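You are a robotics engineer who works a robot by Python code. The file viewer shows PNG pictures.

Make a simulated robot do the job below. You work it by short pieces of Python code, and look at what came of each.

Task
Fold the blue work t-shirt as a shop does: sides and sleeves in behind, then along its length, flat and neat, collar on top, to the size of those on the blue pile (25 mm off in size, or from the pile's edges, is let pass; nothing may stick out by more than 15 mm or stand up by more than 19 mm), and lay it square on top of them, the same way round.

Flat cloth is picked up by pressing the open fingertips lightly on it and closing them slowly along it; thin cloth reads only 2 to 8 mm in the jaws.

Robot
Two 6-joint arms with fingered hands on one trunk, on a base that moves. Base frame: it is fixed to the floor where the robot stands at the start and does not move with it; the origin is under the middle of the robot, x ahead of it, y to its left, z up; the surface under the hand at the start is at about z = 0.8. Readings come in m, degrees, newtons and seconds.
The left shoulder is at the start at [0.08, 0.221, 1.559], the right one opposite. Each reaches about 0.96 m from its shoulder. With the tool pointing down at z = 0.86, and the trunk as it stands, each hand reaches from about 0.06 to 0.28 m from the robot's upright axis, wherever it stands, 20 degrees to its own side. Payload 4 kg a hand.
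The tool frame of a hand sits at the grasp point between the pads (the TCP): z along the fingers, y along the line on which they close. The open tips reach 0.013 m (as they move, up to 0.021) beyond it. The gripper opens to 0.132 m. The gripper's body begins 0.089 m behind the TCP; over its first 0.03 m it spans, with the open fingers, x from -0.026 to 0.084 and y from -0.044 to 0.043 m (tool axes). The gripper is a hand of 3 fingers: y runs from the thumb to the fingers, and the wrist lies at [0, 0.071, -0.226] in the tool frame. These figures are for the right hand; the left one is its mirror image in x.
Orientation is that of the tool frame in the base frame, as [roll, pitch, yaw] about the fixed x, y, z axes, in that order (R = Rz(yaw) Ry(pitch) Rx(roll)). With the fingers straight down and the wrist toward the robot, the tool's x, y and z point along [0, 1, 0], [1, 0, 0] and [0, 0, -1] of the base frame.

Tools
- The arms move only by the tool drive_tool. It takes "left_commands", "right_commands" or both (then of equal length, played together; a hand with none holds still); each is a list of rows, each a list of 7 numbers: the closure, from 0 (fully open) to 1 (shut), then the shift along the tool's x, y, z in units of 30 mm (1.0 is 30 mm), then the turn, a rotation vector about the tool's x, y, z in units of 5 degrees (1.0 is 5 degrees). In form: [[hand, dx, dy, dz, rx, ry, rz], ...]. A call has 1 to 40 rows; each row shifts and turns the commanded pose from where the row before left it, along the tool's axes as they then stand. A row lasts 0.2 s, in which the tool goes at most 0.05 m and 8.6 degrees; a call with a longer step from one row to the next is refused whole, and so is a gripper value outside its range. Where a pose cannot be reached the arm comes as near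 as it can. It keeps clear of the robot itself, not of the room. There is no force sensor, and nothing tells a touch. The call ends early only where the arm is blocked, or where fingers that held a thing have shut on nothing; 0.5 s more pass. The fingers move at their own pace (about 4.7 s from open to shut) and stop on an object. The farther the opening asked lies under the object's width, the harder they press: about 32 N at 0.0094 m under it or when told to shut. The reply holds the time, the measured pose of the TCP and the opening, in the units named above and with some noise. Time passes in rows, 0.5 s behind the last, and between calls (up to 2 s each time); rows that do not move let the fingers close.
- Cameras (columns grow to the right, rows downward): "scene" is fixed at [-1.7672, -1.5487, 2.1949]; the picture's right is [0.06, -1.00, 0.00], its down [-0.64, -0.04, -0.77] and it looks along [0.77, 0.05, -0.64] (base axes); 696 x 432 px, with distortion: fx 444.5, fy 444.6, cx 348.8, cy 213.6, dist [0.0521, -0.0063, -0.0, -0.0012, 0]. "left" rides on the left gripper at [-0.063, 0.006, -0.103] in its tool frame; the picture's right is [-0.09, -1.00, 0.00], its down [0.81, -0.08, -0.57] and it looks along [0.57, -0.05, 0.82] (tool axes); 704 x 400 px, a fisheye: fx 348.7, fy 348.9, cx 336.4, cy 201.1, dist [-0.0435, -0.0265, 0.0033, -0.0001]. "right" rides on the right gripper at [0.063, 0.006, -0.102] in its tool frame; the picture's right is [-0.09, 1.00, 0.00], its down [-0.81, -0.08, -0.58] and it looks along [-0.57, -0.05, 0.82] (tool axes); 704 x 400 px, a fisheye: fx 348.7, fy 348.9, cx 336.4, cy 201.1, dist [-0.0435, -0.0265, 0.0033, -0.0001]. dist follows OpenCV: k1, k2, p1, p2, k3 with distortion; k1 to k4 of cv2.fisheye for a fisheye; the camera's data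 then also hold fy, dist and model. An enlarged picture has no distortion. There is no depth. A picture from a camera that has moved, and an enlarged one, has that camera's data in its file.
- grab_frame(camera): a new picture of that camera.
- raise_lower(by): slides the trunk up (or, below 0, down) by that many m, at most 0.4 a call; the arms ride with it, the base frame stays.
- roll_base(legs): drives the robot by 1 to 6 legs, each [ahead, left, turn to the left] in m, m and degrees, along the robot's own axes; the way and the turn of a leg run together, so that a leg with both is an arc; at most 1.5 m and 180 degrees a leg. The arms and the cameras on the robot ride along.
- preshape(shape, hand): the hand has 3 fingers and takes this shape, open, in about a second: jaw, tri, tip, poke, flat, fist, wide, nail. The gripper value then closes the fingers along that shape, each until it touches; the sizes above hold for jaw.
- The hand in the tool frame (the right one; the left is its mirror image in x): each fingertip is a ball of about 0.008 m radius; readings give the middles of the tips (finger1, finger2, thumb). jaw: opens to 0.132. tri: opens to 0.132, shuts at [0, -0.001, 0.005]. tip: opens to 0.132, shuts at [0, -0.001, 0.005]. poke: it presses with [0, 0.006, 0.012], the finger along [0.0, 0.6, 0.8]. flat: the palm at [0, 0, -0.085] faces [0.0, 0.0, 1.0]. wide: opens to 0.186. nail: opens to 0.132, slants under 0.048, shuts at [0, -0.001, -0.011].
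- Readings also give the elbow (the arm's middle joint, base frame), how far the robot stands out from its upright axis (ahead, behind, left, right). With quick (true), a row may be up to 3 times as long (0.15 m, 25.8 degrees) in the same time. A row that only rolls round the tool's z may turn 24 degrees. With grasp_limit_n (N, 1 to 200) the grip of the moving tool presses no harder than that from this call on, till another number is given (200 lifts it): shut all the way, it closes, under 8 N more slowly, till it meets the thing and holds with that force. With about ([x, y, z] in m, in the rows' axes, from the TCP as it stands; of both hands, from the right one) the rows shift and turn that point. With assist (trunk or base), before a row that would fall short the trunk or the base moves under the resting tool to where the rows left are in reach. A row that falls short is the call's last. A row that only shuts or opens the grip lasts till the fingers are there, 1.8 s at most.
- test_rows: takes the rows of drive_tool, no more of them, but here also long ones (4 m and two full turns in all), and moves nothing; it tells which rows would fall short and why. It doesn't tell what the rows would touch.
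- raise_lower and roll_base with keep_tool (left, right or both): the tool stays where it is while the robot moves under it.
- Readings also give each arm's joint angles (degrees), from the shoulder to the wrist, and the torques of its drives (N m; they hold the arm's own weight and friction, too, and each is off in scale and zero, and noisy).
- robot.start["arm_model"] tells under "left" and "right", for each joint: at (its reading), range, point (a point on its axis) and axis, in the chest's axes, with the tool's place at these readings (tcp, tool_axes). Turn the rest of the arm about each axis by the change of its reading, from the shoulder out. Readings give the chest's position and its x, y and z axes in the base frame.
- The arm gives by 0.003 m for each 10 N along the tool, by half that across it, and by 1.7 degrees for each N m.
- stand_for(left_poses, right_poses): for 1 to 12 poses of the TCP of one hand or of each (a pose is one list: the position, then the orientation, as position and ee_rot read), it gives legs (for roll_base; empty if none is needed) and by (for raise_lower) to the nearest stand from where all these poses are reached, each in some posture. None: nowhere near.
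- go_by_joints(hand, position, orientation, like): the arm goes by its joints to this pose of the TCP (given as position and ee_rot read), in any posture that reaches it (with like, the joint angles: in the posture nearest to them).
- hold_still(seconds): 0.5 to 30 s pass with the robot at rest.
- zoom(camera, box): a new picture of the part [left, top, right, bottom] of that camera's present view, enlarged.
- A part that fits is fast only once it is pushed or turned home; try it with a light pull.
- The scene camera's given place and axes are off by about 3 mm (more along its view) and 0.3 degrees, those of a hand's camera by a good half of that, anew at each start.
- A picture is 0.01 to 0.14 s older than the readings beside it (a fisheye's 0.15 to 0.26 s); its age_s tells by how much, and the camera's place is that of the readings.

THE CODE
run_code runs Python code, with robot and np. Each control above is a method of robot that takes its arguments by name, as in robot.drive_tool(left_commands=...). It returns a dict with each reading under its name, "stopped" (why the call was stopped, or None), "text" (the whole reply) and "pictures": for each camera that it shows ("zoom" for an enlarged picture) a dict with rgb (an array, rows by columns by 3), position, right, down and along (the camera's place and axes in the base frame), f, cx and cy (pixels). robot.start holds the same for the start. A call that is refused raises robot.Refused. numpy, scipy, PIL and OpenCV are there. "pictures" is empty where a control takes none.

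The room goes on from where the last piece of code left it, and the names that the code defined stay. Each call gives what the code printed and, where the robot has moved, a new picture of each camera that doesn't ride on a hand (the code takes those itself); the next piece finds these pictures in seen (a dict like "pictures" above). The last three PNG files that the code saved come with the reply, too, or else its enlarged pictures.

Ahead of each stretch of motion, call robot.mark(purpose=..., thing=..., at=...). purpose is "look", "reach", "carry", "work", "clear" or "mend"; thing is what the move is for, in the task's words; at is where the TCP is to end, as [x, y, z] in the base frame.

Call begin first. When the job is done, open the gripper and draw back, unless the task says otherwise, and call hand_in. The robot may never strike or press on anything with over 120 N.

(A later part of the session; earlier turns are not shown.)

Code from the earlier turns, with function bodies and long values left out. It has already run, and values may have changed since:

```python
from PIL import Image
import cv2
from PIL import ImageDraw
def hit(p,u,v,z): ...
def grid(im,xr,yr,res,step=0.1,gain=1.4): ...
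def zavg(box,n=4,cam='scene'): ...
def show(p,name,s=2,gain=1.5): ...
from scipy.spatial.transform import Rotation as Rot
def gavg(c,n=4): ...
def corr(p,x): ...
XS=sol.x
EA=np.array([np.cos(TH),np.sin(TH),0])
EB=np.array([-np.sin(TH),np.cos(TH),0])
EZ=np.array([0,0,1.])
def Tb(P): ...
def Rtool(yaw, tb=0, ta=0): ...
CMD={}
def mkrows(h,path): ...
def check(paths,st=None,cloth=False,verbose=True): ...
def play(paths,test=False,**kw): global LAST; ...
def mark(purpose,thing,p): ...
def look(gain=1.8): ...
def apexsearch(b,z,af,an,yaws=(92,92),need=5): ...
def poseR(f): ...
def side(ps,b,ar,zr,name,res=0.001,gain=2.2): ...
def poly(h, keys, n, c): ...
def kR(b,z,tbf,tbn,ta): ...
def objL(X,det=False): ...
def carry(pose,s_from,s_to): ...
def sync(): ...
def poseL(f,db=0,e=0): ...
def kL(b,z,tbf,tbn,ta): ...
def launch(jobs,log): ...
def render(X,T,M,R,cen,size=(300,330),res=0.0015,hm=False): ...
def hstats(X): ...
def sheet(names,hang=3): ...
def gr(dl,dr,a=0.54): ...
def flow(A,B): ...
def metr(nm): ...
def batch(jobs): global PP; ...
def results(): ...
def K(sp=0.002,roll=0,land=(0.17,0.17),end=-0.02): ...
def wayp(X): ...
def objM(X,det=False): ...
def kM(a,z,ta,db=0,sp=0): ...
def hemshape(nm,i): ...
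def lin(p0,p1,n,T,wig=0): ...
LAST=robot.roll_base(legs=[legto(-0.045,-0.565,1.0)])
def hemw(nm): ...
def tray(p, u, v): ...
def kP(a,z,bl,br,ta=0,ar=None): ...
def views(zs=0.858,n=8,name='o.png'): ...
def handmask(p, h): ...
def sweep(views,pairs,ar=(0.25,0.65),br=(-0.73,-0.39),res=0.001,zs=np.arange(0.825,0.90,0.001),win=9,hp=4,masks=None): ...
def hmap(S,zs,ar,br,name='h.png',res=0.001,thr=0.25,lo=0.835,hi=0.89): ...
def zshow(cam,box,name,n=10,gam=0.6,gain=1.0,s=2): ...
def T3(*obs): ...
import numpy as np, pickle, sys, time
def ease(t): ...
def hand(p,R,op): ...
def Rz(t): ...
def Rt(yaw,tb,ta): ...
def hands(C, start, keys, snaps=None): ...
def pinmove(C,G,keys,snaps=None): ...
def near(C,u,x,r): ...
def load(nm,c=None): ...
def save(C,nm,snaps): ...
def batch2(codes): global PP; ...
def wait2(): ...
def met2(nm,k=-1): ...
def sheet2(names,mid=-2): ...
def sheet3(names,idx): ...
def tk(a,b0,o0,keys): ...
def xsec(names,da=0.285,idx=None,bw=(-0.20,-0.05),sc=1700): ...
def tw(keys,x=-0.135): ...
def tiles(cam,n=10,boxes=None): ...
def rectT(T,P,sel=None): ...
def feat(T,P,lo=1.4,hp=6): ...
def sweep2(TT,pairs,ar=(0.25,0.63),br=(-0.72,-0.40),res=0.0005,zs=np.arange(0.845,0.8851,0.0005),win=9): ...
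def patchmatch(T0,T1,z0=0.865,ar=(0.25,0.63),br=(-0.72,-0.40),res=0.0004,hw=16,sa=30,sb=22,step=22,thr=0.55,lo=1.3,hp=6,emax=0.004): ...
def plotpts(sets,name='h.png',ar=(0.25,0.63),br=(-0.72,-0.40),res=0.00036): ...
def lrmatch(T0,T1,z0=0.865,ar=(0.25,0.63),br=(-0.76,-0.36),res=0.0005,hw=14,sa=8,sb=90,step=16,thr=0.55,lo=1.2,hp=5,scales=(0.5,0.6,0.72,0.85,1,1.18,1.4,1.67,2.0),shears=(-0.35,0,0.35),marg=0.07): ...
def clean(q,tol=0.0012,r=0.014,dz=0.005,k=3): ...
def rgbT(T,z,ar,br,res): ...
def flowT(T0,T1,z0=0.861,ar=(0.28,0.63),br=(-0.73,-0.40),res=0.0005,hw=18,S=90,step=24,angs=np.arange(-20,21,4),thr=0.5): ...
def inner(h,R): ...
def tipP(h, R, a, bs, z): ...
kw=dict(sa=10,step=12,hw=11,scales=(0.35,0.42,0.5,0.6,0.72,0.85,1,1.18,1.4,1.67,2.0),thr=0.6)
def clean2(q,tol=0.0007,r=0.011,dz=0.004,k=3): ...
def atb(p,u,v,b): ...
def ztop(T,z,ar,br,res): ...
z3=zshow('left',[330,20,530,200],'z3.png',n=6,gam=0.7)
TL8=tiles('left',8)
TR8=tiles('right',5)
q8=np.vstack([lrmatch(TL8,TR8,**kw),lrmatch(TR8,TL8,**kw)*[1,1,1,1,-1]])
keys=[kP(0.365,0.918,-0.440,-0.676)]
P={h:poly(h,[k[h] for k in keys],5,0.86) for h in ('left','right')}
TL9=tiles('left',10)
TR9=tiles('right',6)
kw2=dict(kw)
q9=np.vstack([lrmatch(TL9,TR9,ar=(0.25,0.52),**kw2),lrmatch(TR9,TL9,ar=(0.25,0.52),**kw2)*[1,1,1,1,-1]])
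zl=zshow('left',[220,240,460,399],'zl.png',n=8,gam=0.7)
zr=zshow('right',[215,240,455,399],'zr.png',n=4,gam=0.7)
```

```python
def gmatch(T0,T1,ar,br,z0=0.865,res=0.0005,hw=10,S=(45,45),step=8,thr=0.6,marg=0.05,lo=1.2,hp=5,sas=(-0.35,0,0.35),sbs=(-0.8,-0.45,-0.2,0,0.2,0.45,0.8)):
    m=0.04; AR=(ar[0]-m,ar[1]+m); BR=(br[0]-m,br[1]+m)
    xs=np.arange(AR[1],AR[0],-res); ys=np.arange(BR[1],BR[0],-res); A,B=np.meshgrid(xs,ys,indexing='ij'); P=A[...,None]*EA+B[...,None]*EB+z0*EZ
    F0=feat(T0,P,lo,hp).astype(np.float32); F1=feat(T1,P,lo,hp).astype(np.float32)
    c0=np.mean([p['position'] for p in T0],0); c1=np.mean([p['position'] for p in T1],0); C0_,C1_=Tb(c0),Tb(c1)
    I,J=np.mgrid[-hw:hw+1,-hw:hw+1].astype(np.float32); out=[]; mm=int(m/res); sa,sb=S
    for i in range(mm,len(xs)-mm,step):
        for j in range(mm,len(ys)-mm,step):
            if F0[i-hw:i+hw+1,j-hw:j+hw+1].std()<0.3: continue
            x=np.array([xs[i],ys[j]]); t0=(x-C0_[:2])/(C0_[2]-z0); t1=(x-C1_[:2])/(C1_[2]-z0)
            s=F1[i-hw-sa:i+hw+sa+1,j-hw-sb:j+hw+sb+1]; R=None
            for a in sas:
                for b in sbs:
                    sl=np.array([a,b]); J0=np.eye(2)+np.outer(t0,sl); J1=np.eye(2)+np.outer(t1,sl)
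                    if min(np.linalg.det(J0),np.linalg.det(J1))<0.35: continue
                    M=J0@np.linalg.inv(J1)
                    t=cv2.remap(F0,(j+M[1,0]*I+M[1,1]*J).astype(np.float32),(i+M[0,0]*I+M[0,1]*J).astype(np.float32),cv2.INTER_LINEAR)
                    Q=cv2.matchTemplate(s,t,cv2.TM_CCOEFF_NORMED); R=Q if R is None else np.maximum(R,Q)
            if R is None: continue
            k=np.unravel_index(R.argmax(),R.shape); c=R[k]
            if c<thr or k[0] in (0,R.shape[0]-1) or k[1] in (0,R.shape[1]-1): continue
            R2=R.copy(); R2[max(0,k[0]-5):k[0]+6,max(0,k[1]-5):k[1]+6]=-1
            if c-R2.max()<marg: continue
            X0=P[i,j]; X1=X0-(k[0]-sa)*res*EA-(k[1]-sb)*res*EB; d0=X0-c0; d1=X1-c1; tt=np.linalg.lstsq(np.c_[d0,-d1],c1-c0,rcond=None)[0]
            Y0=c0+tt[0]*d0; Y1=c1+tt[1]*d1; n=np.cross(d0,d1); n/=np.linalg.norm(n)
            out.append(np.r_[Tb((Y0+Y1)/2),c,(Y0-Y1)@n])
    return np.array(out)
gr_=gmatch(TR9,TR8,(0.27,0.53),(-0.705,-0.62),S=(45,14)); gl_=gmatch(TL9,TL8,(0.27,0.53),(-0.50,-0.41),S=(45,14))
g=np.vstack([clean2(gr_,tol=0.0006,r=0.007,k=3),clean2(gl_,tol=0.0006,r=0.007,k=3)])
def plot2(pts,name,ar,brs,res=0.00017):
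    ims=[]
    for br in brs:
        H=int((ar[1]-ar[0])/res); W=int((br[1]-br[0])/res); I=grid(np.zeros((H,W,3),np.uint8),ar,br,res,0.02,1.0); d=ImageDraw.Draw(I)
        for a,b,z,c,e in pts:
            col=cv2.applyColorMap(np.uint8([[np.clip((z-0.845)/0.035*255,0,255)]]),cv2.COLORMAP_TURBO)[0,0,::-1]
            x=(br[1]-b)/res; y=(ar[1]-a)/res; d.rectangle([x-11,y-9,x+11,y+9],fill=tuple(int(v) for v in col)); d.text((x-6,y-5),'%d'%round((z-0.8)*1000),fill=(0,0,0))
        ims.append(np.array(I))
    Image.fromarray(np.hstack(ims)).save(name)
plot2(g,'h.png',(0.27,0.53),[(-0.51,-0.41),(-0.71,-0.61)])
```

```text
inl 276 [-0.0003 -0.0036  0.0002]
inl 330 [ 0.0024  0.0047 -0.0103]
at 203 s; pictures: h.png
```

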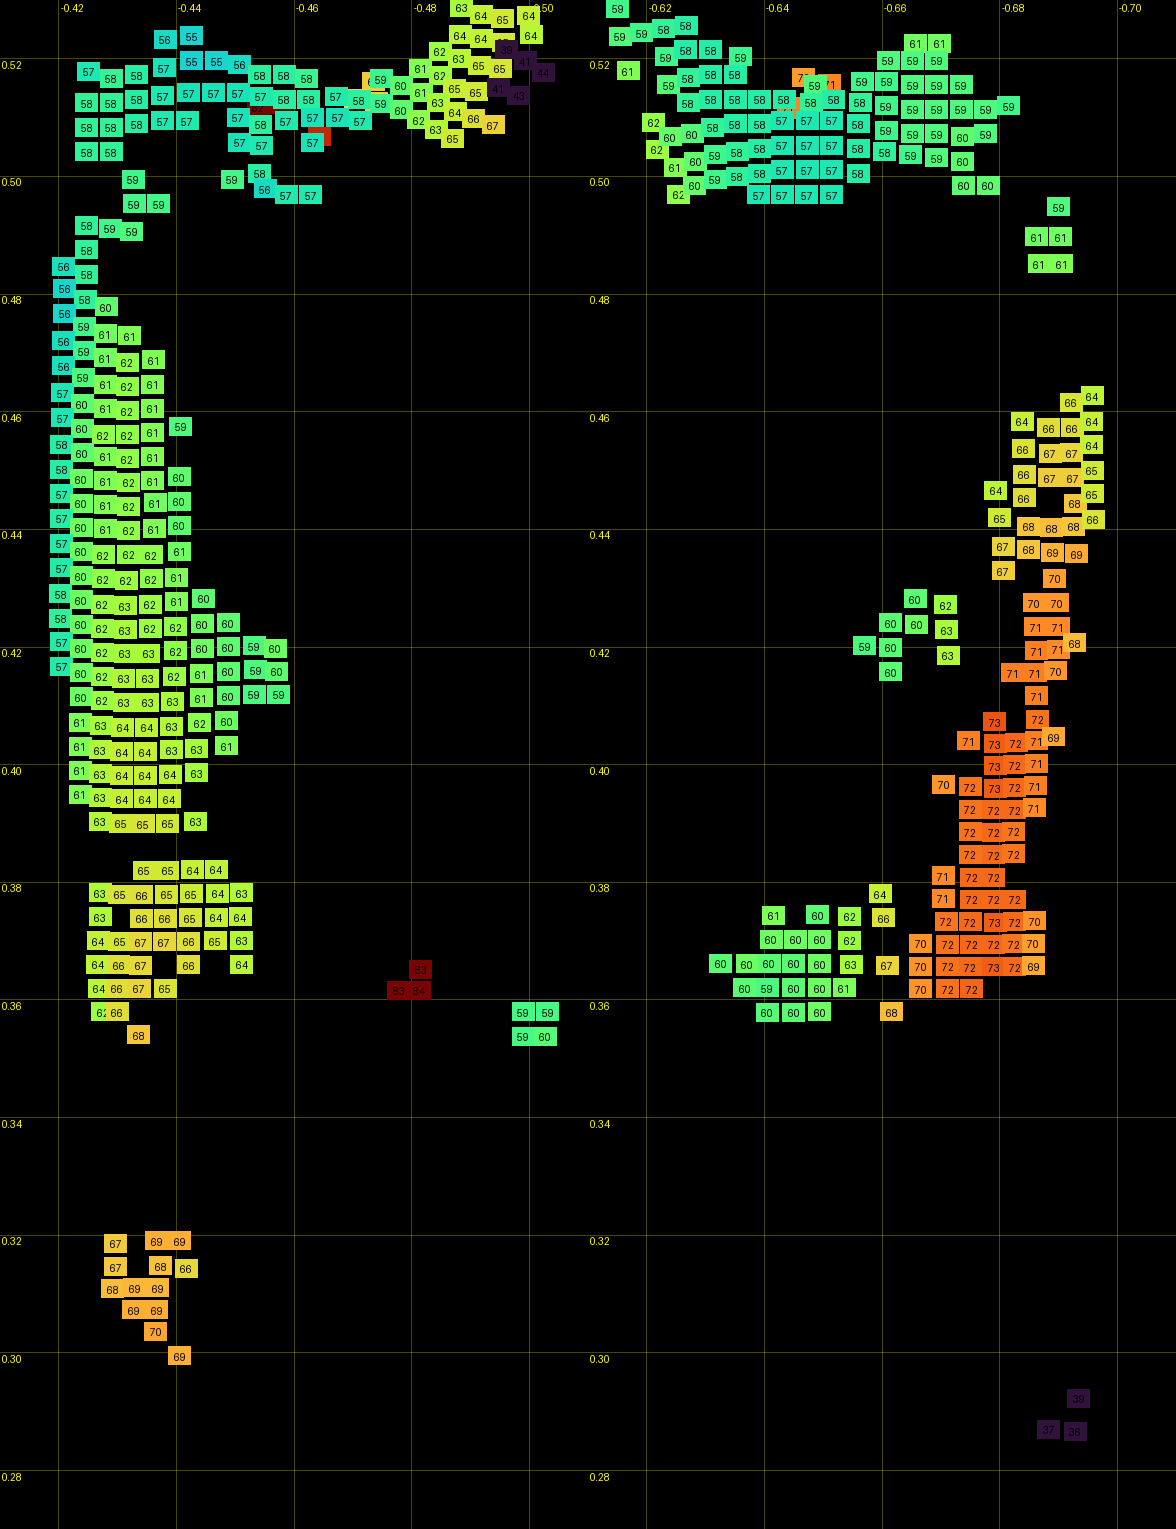

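```python
R155=Rtool(155,0,0)
KR=[([0.392,-0.674,0.895],R155),([0.394,-0.6745,0.882],R155),([0.394,-0.679,0.857],R155)]
P={'right':poly('right',KR,7,0.86)}
P['right']+=[P['right'][-1]]*2
m,G=check(P,verbose=False); print(m.round(0)); print((np.array(LAST['right_fingertips'])@R155.T+[0.394,-0.679,0.857]).round(4))
print([round(np.degrees(Rot.from_matrix(a[1]@b[1].T).magnitude()),1) for a,b in zip(P['right'],[CMD['right']]+P['right'])])
r=play(P,test=True)
```

```text
[18. 18. 18. 18. 18. 18. 18. 18. 18.]
[[ 0.3737 -0.683   0.8513]
 [ 0.3837 -0.6615  0.8514]
 [ 0.4107 -0.6875  0.8531]]
[np.float64(4.7), np.float64(7.4), np.float64(9.1), np.float64(3.7), np.float64(0.0), np.float64(0.0), np.float64(0.0), np.float64(0.0), np.float64(0.0)]
every row is in reach
right fingertips at the last pose, as now bent (base frame): [[0.186, -0.755, 0.851], [0.201, -0.736, 0.852], [0.22, -0.768, 0.853]]
at 203 s; pictures: scene
```

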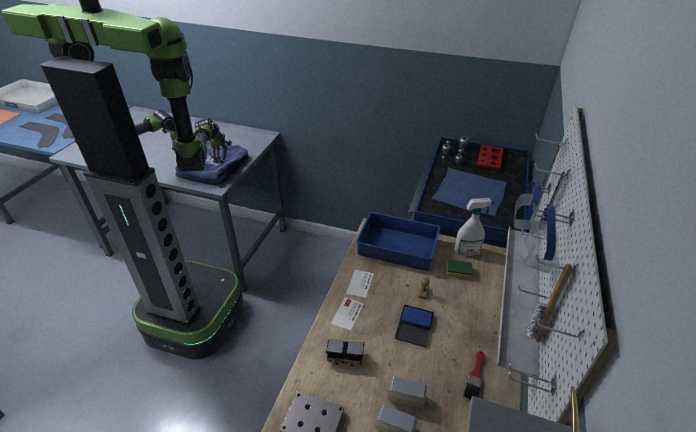

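```python
keys=[([0.392,-0.674,0.895],R155),([0.394,-0.6745,0.882],R155),([0.394,-0.679,0.857],R155)]
pa=poly('right',keys,9,0.86); pa+= [pa[-1]]*2
P={'right':pa}
import numpy as np
rows=np.array(mkrows('right',pa)); print(rows.round(2))
play(P,test=True)
V=views()
pl=zshow('left',[220,240,460,399],'zl.png')
```

```text
[[ 0.86 -0.01 -0.12  0.1   0.    0.    0.68]
 [ 0.86 -0.02 -0.19  0.16  0.    0.    1.04]
 [ 0.86 -0.05 -0.23  0.2   0.    0.    1.3 ]
 [ 0.86 -0.09 -0.25  0.22  0.    0.    1.45]
 [ 0.86 -0.05 -0.12  0.31  0.    0.    0.54]
 [ 0.86  0.02 -0.04  0.34  0.    0.    0.  ]
 [ 0.86  0.05 -0.02  0.3   0.    0.    0.  ]
 [ 0.86  0.04 -0.02  0.24  0.    0.    0.  ]
 [ 0.86  0.03 -0.01  0.16  0.    0.    0.  ]
 [ 0.86  0.    0.    0.    0.    0.    0.  ]
 [ 0.86  0.    0.    0.    0.    0.    0.  ]]
every row is in reach
right fingertips at the last pose, as now bent (base frame): [[0.186, -0.755, 0.851], [0.201, -0.736, 0.852], [0.221, -0.768, 0.853]]
at 203 s; pictures: scene, hands.png, sv.png, zl.png
```

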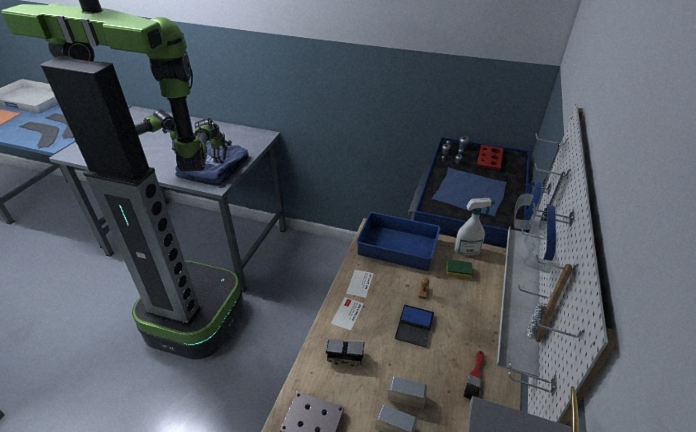

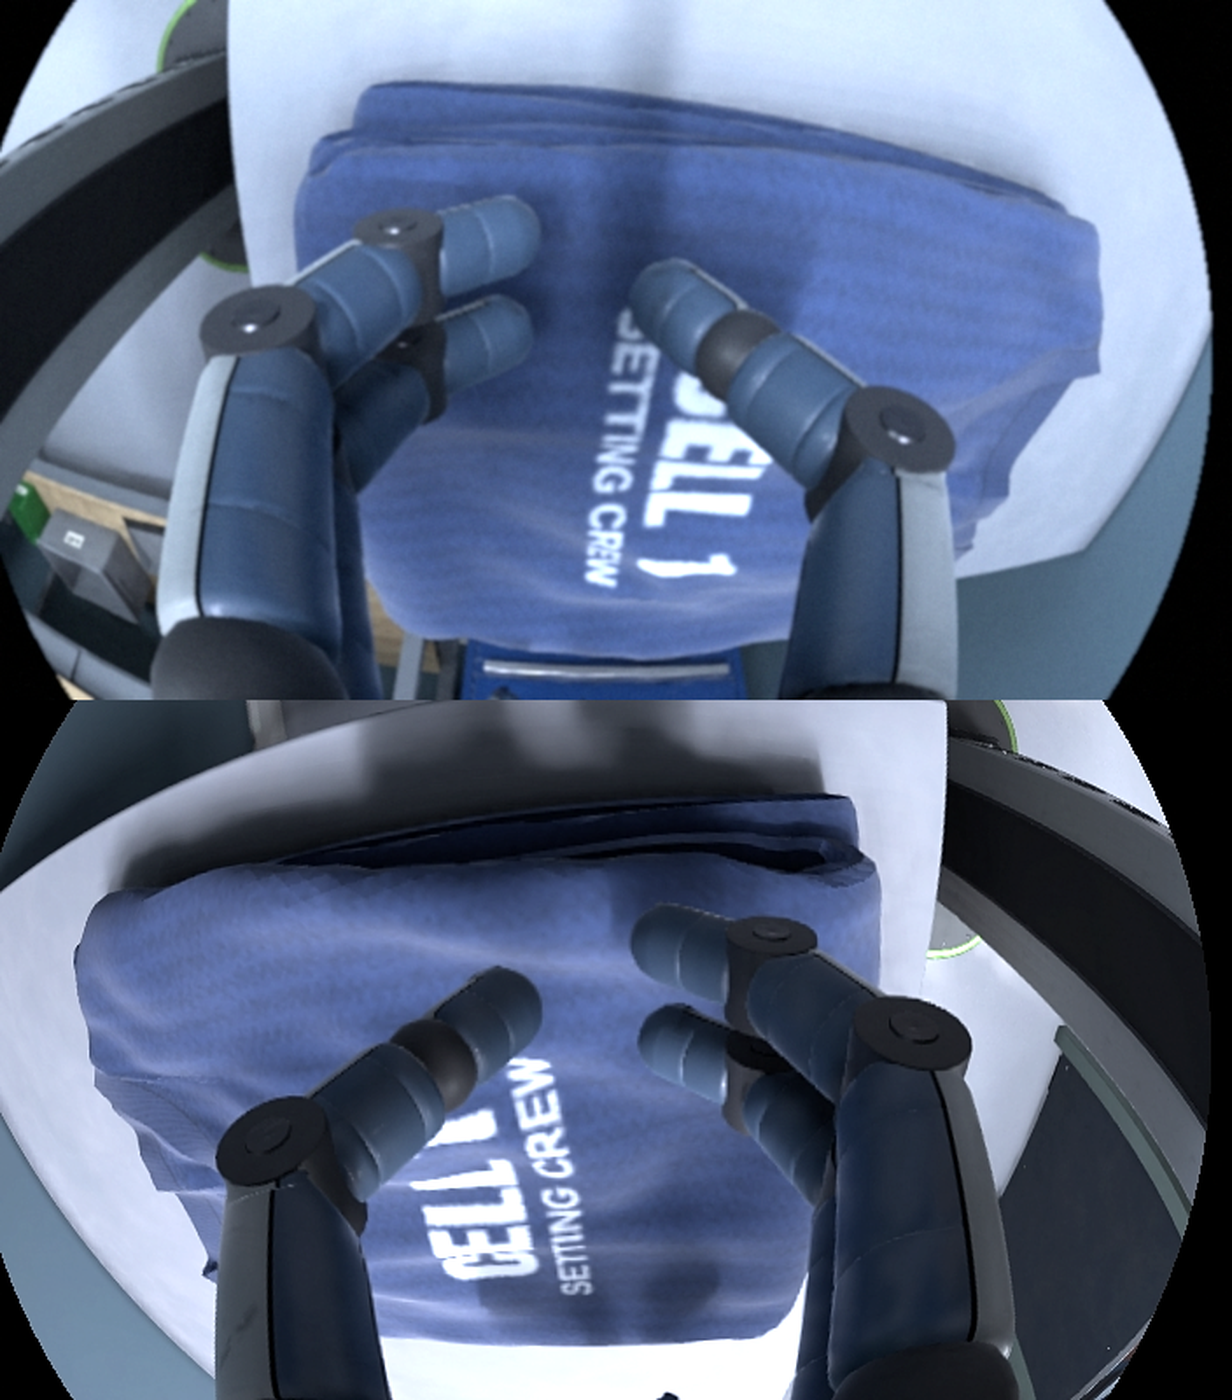

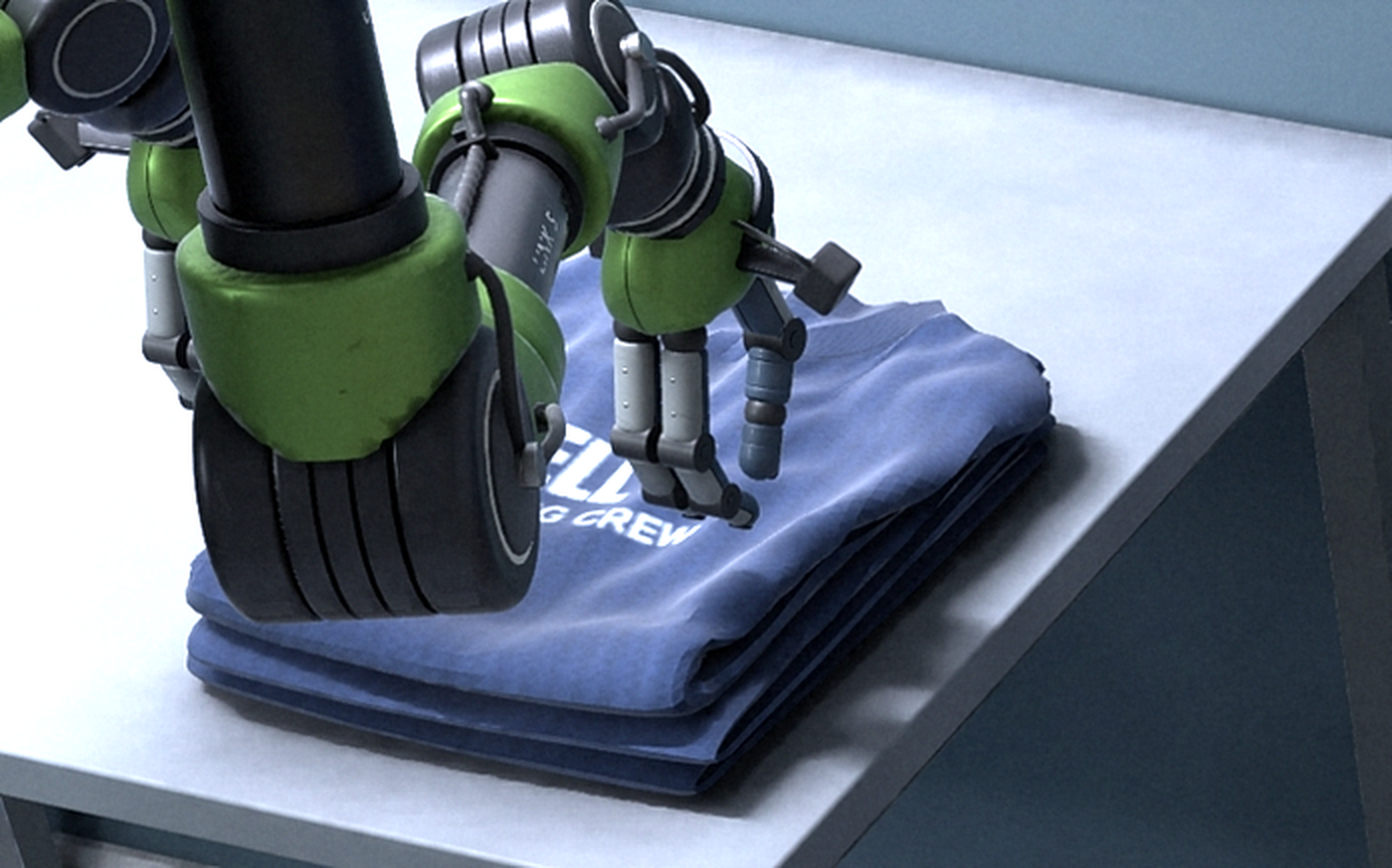

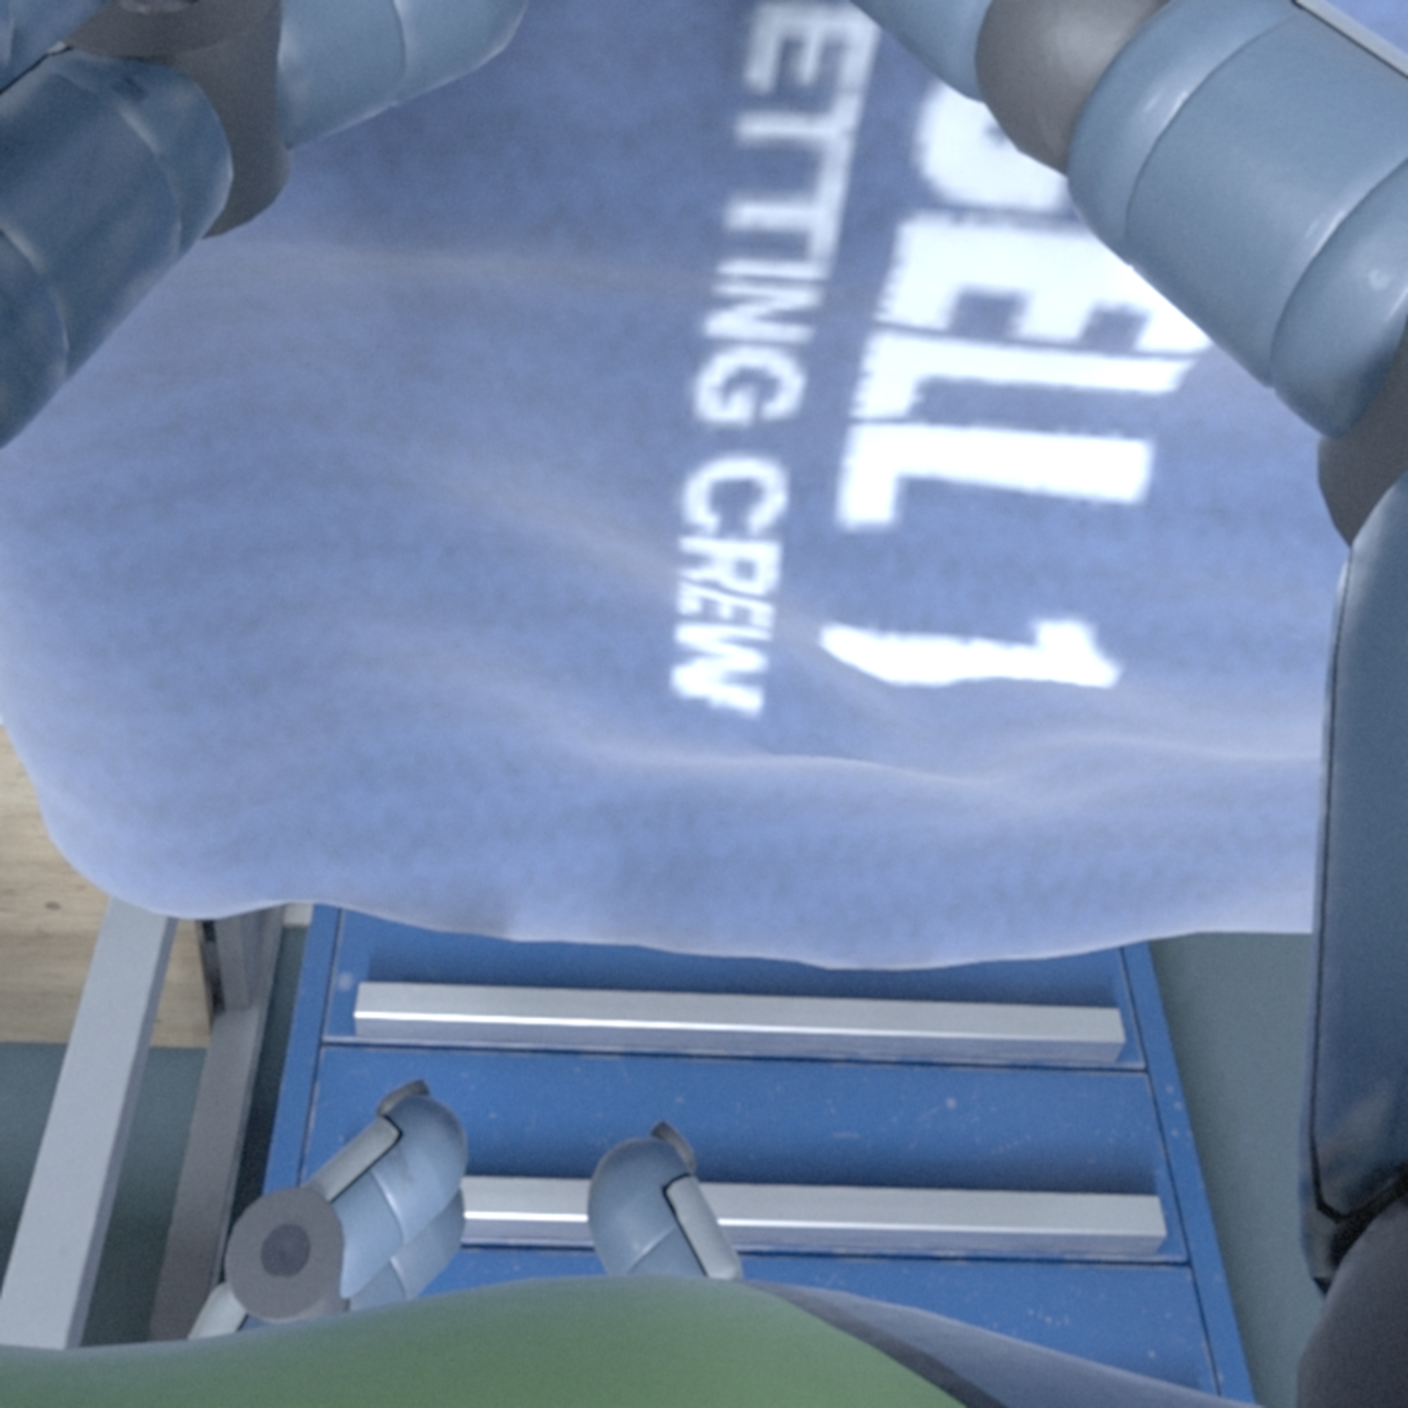

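```python
mark('work','blue work t-shirt',[0.394,-0.679,0.857])
play(P)
pr=corr(zavg([190,140,260,190],4),XS); show(pr,'sv.png',2,1.8)
im=np.vstack([np.clip(gavg(h,6)['rgb']*1.7,0,255).astype(np.uint8) for h in ('left','right')]); Image.fromarray(im).resize((1232,1400),Image.LANCZOS).save('hands.png')
pl1=zshow('left',[220,240,460,399],'zl.png')
```

```text
t 205.8 stopped None stand [-0.041 -0.566  1.     1.55 ]
left [ 0.3654 -0.4394  0.9185] err mm [0.4 0.6 0.5] deg [ 0.1 -0.2 -0. ] open 0.019 tipz [0.9142 0.9139 0.9149] q [-20.9, -15.6, 0.0, 106.1, -16.0, -53.1, -154.9] tq [-0.58, 3.72, -0.69, 6.34, -0.58, 0.51, -0.13]
right [ 0.3947 -0.6768  0.8607] err mm [0.7 2.2 3.7] deg [-0.  -0.  -0.1] open 0.0192 tipz [0.8555 0.8551 0.8568] q [-24.8, -7.4, 0.0, 89.0, -35.5, -59.2, -116.6] tq [0.4, 3.71, 0.24, 3.97, -0.24, 0.12, 0.23]
at 206 s; pictures: scene, sv.png, hands.png, zl.png
```

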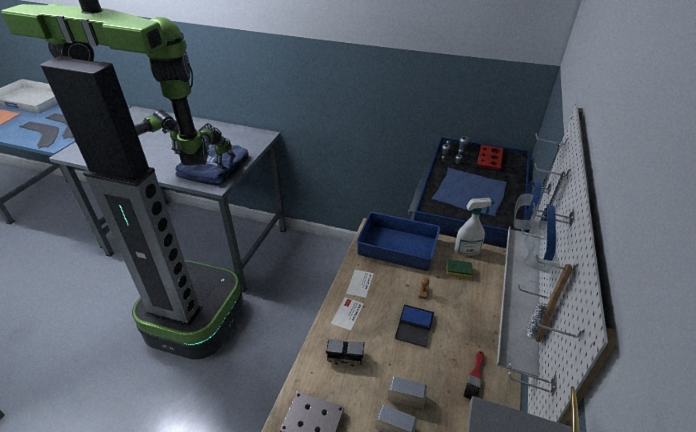

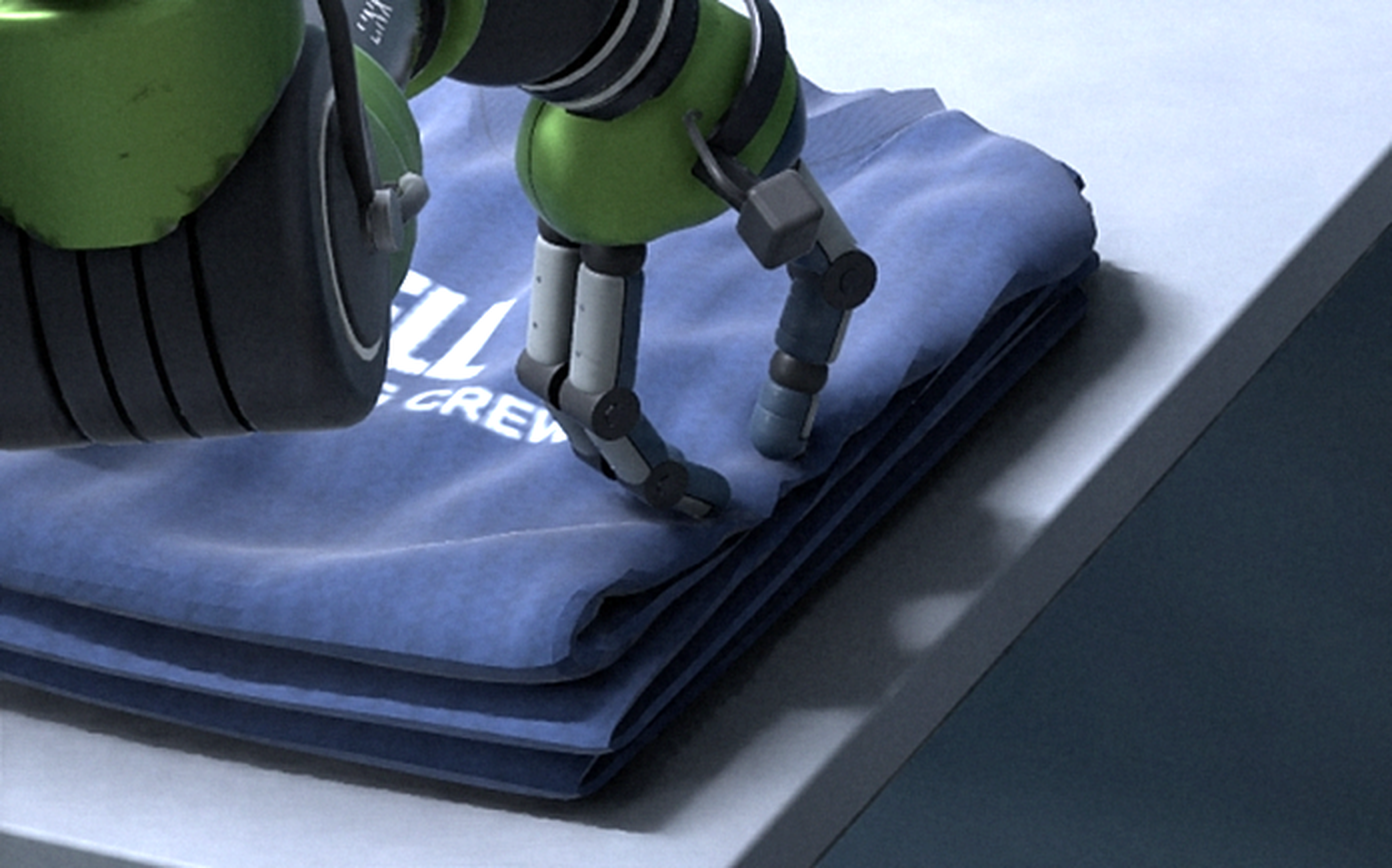

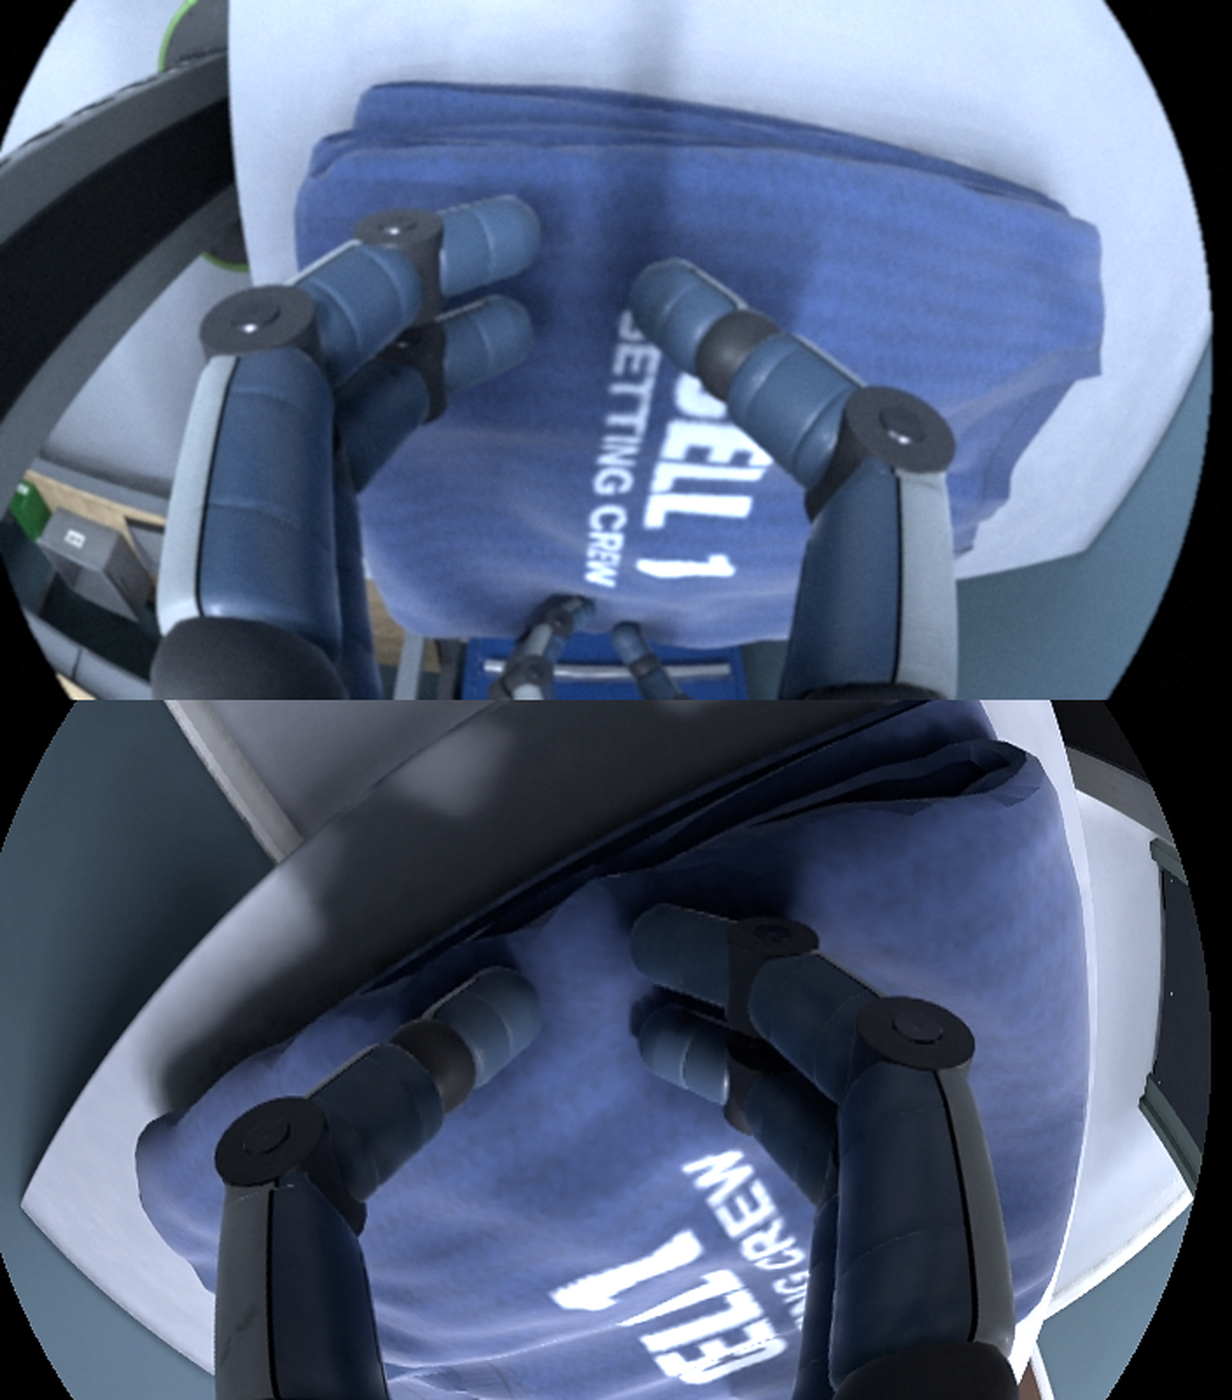

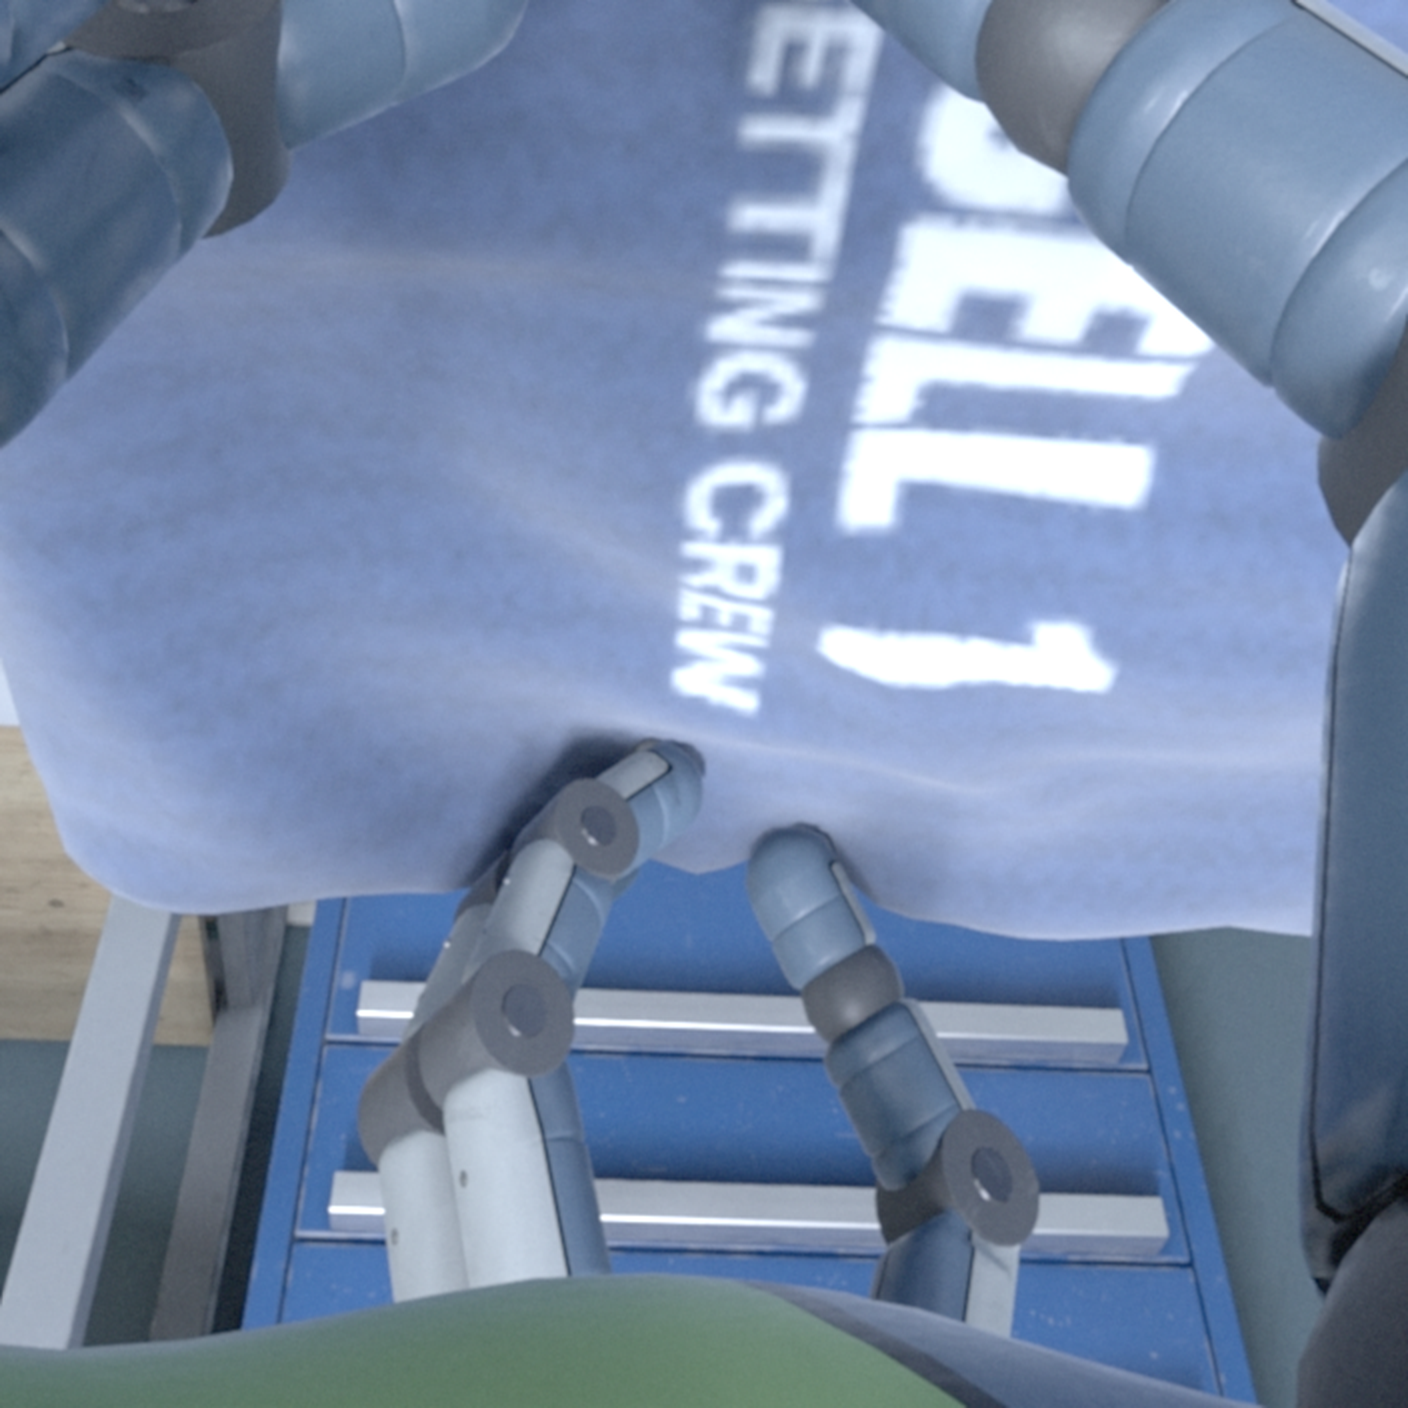

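```python
pa=poly('right',[([0.394,-0.677,0.864],R155),([0.394,-0.677,0.905],R155)],5,0.86)
play({'right':pa})
pr=corr(zavg([190,140,260,190],4),XS); show(pr,'sv.png',2,1.8)
im=np.vstack([np.clip(gavg(h,6)['rgb']*1.7,0,255).astype(np.uint8) for h in ('left','right')]); Image.fromarray(im).resize((1232,1400),Image.LANCZOS).save('hands.png')
pl2=zshow('left',[220,240,460,399],'zl.png')
```

```text
t 207.3 stopped None stand [-0.041 -0.566  1.     1.55 ]
left [ 0.3661 -0.4397  0.9184] err mm [1.1 0.3 0.4] deg [ 0.1 -0.2 -0. ] open 0.019 tipz [0.9141 0.9138 0.9148] q [-20.9, -15.6, 0.0, 106.2, -16.0, -53.1, -154.9] tq [-0.33, 4.19, -0.71, 5.98, -0.53, 0.58, -0.09]
right [ 0.3944 -0.6759  0.9048] err mm [ 0.4  1.1 -0.2] deg [-0.2  0.1 -0.1] open 0.0185 tipz [0.8982 0.8992 0.9004] q [-25.1, -8.7, 0.0, 97.8, -33.5, -65.6, -121.1] tq [0.6, 6.97, 0.93, 6.54, -0.35, 0.16, -0.08]
at 207 s; pictures: scene, sv.png, hands.png, zl.png
```

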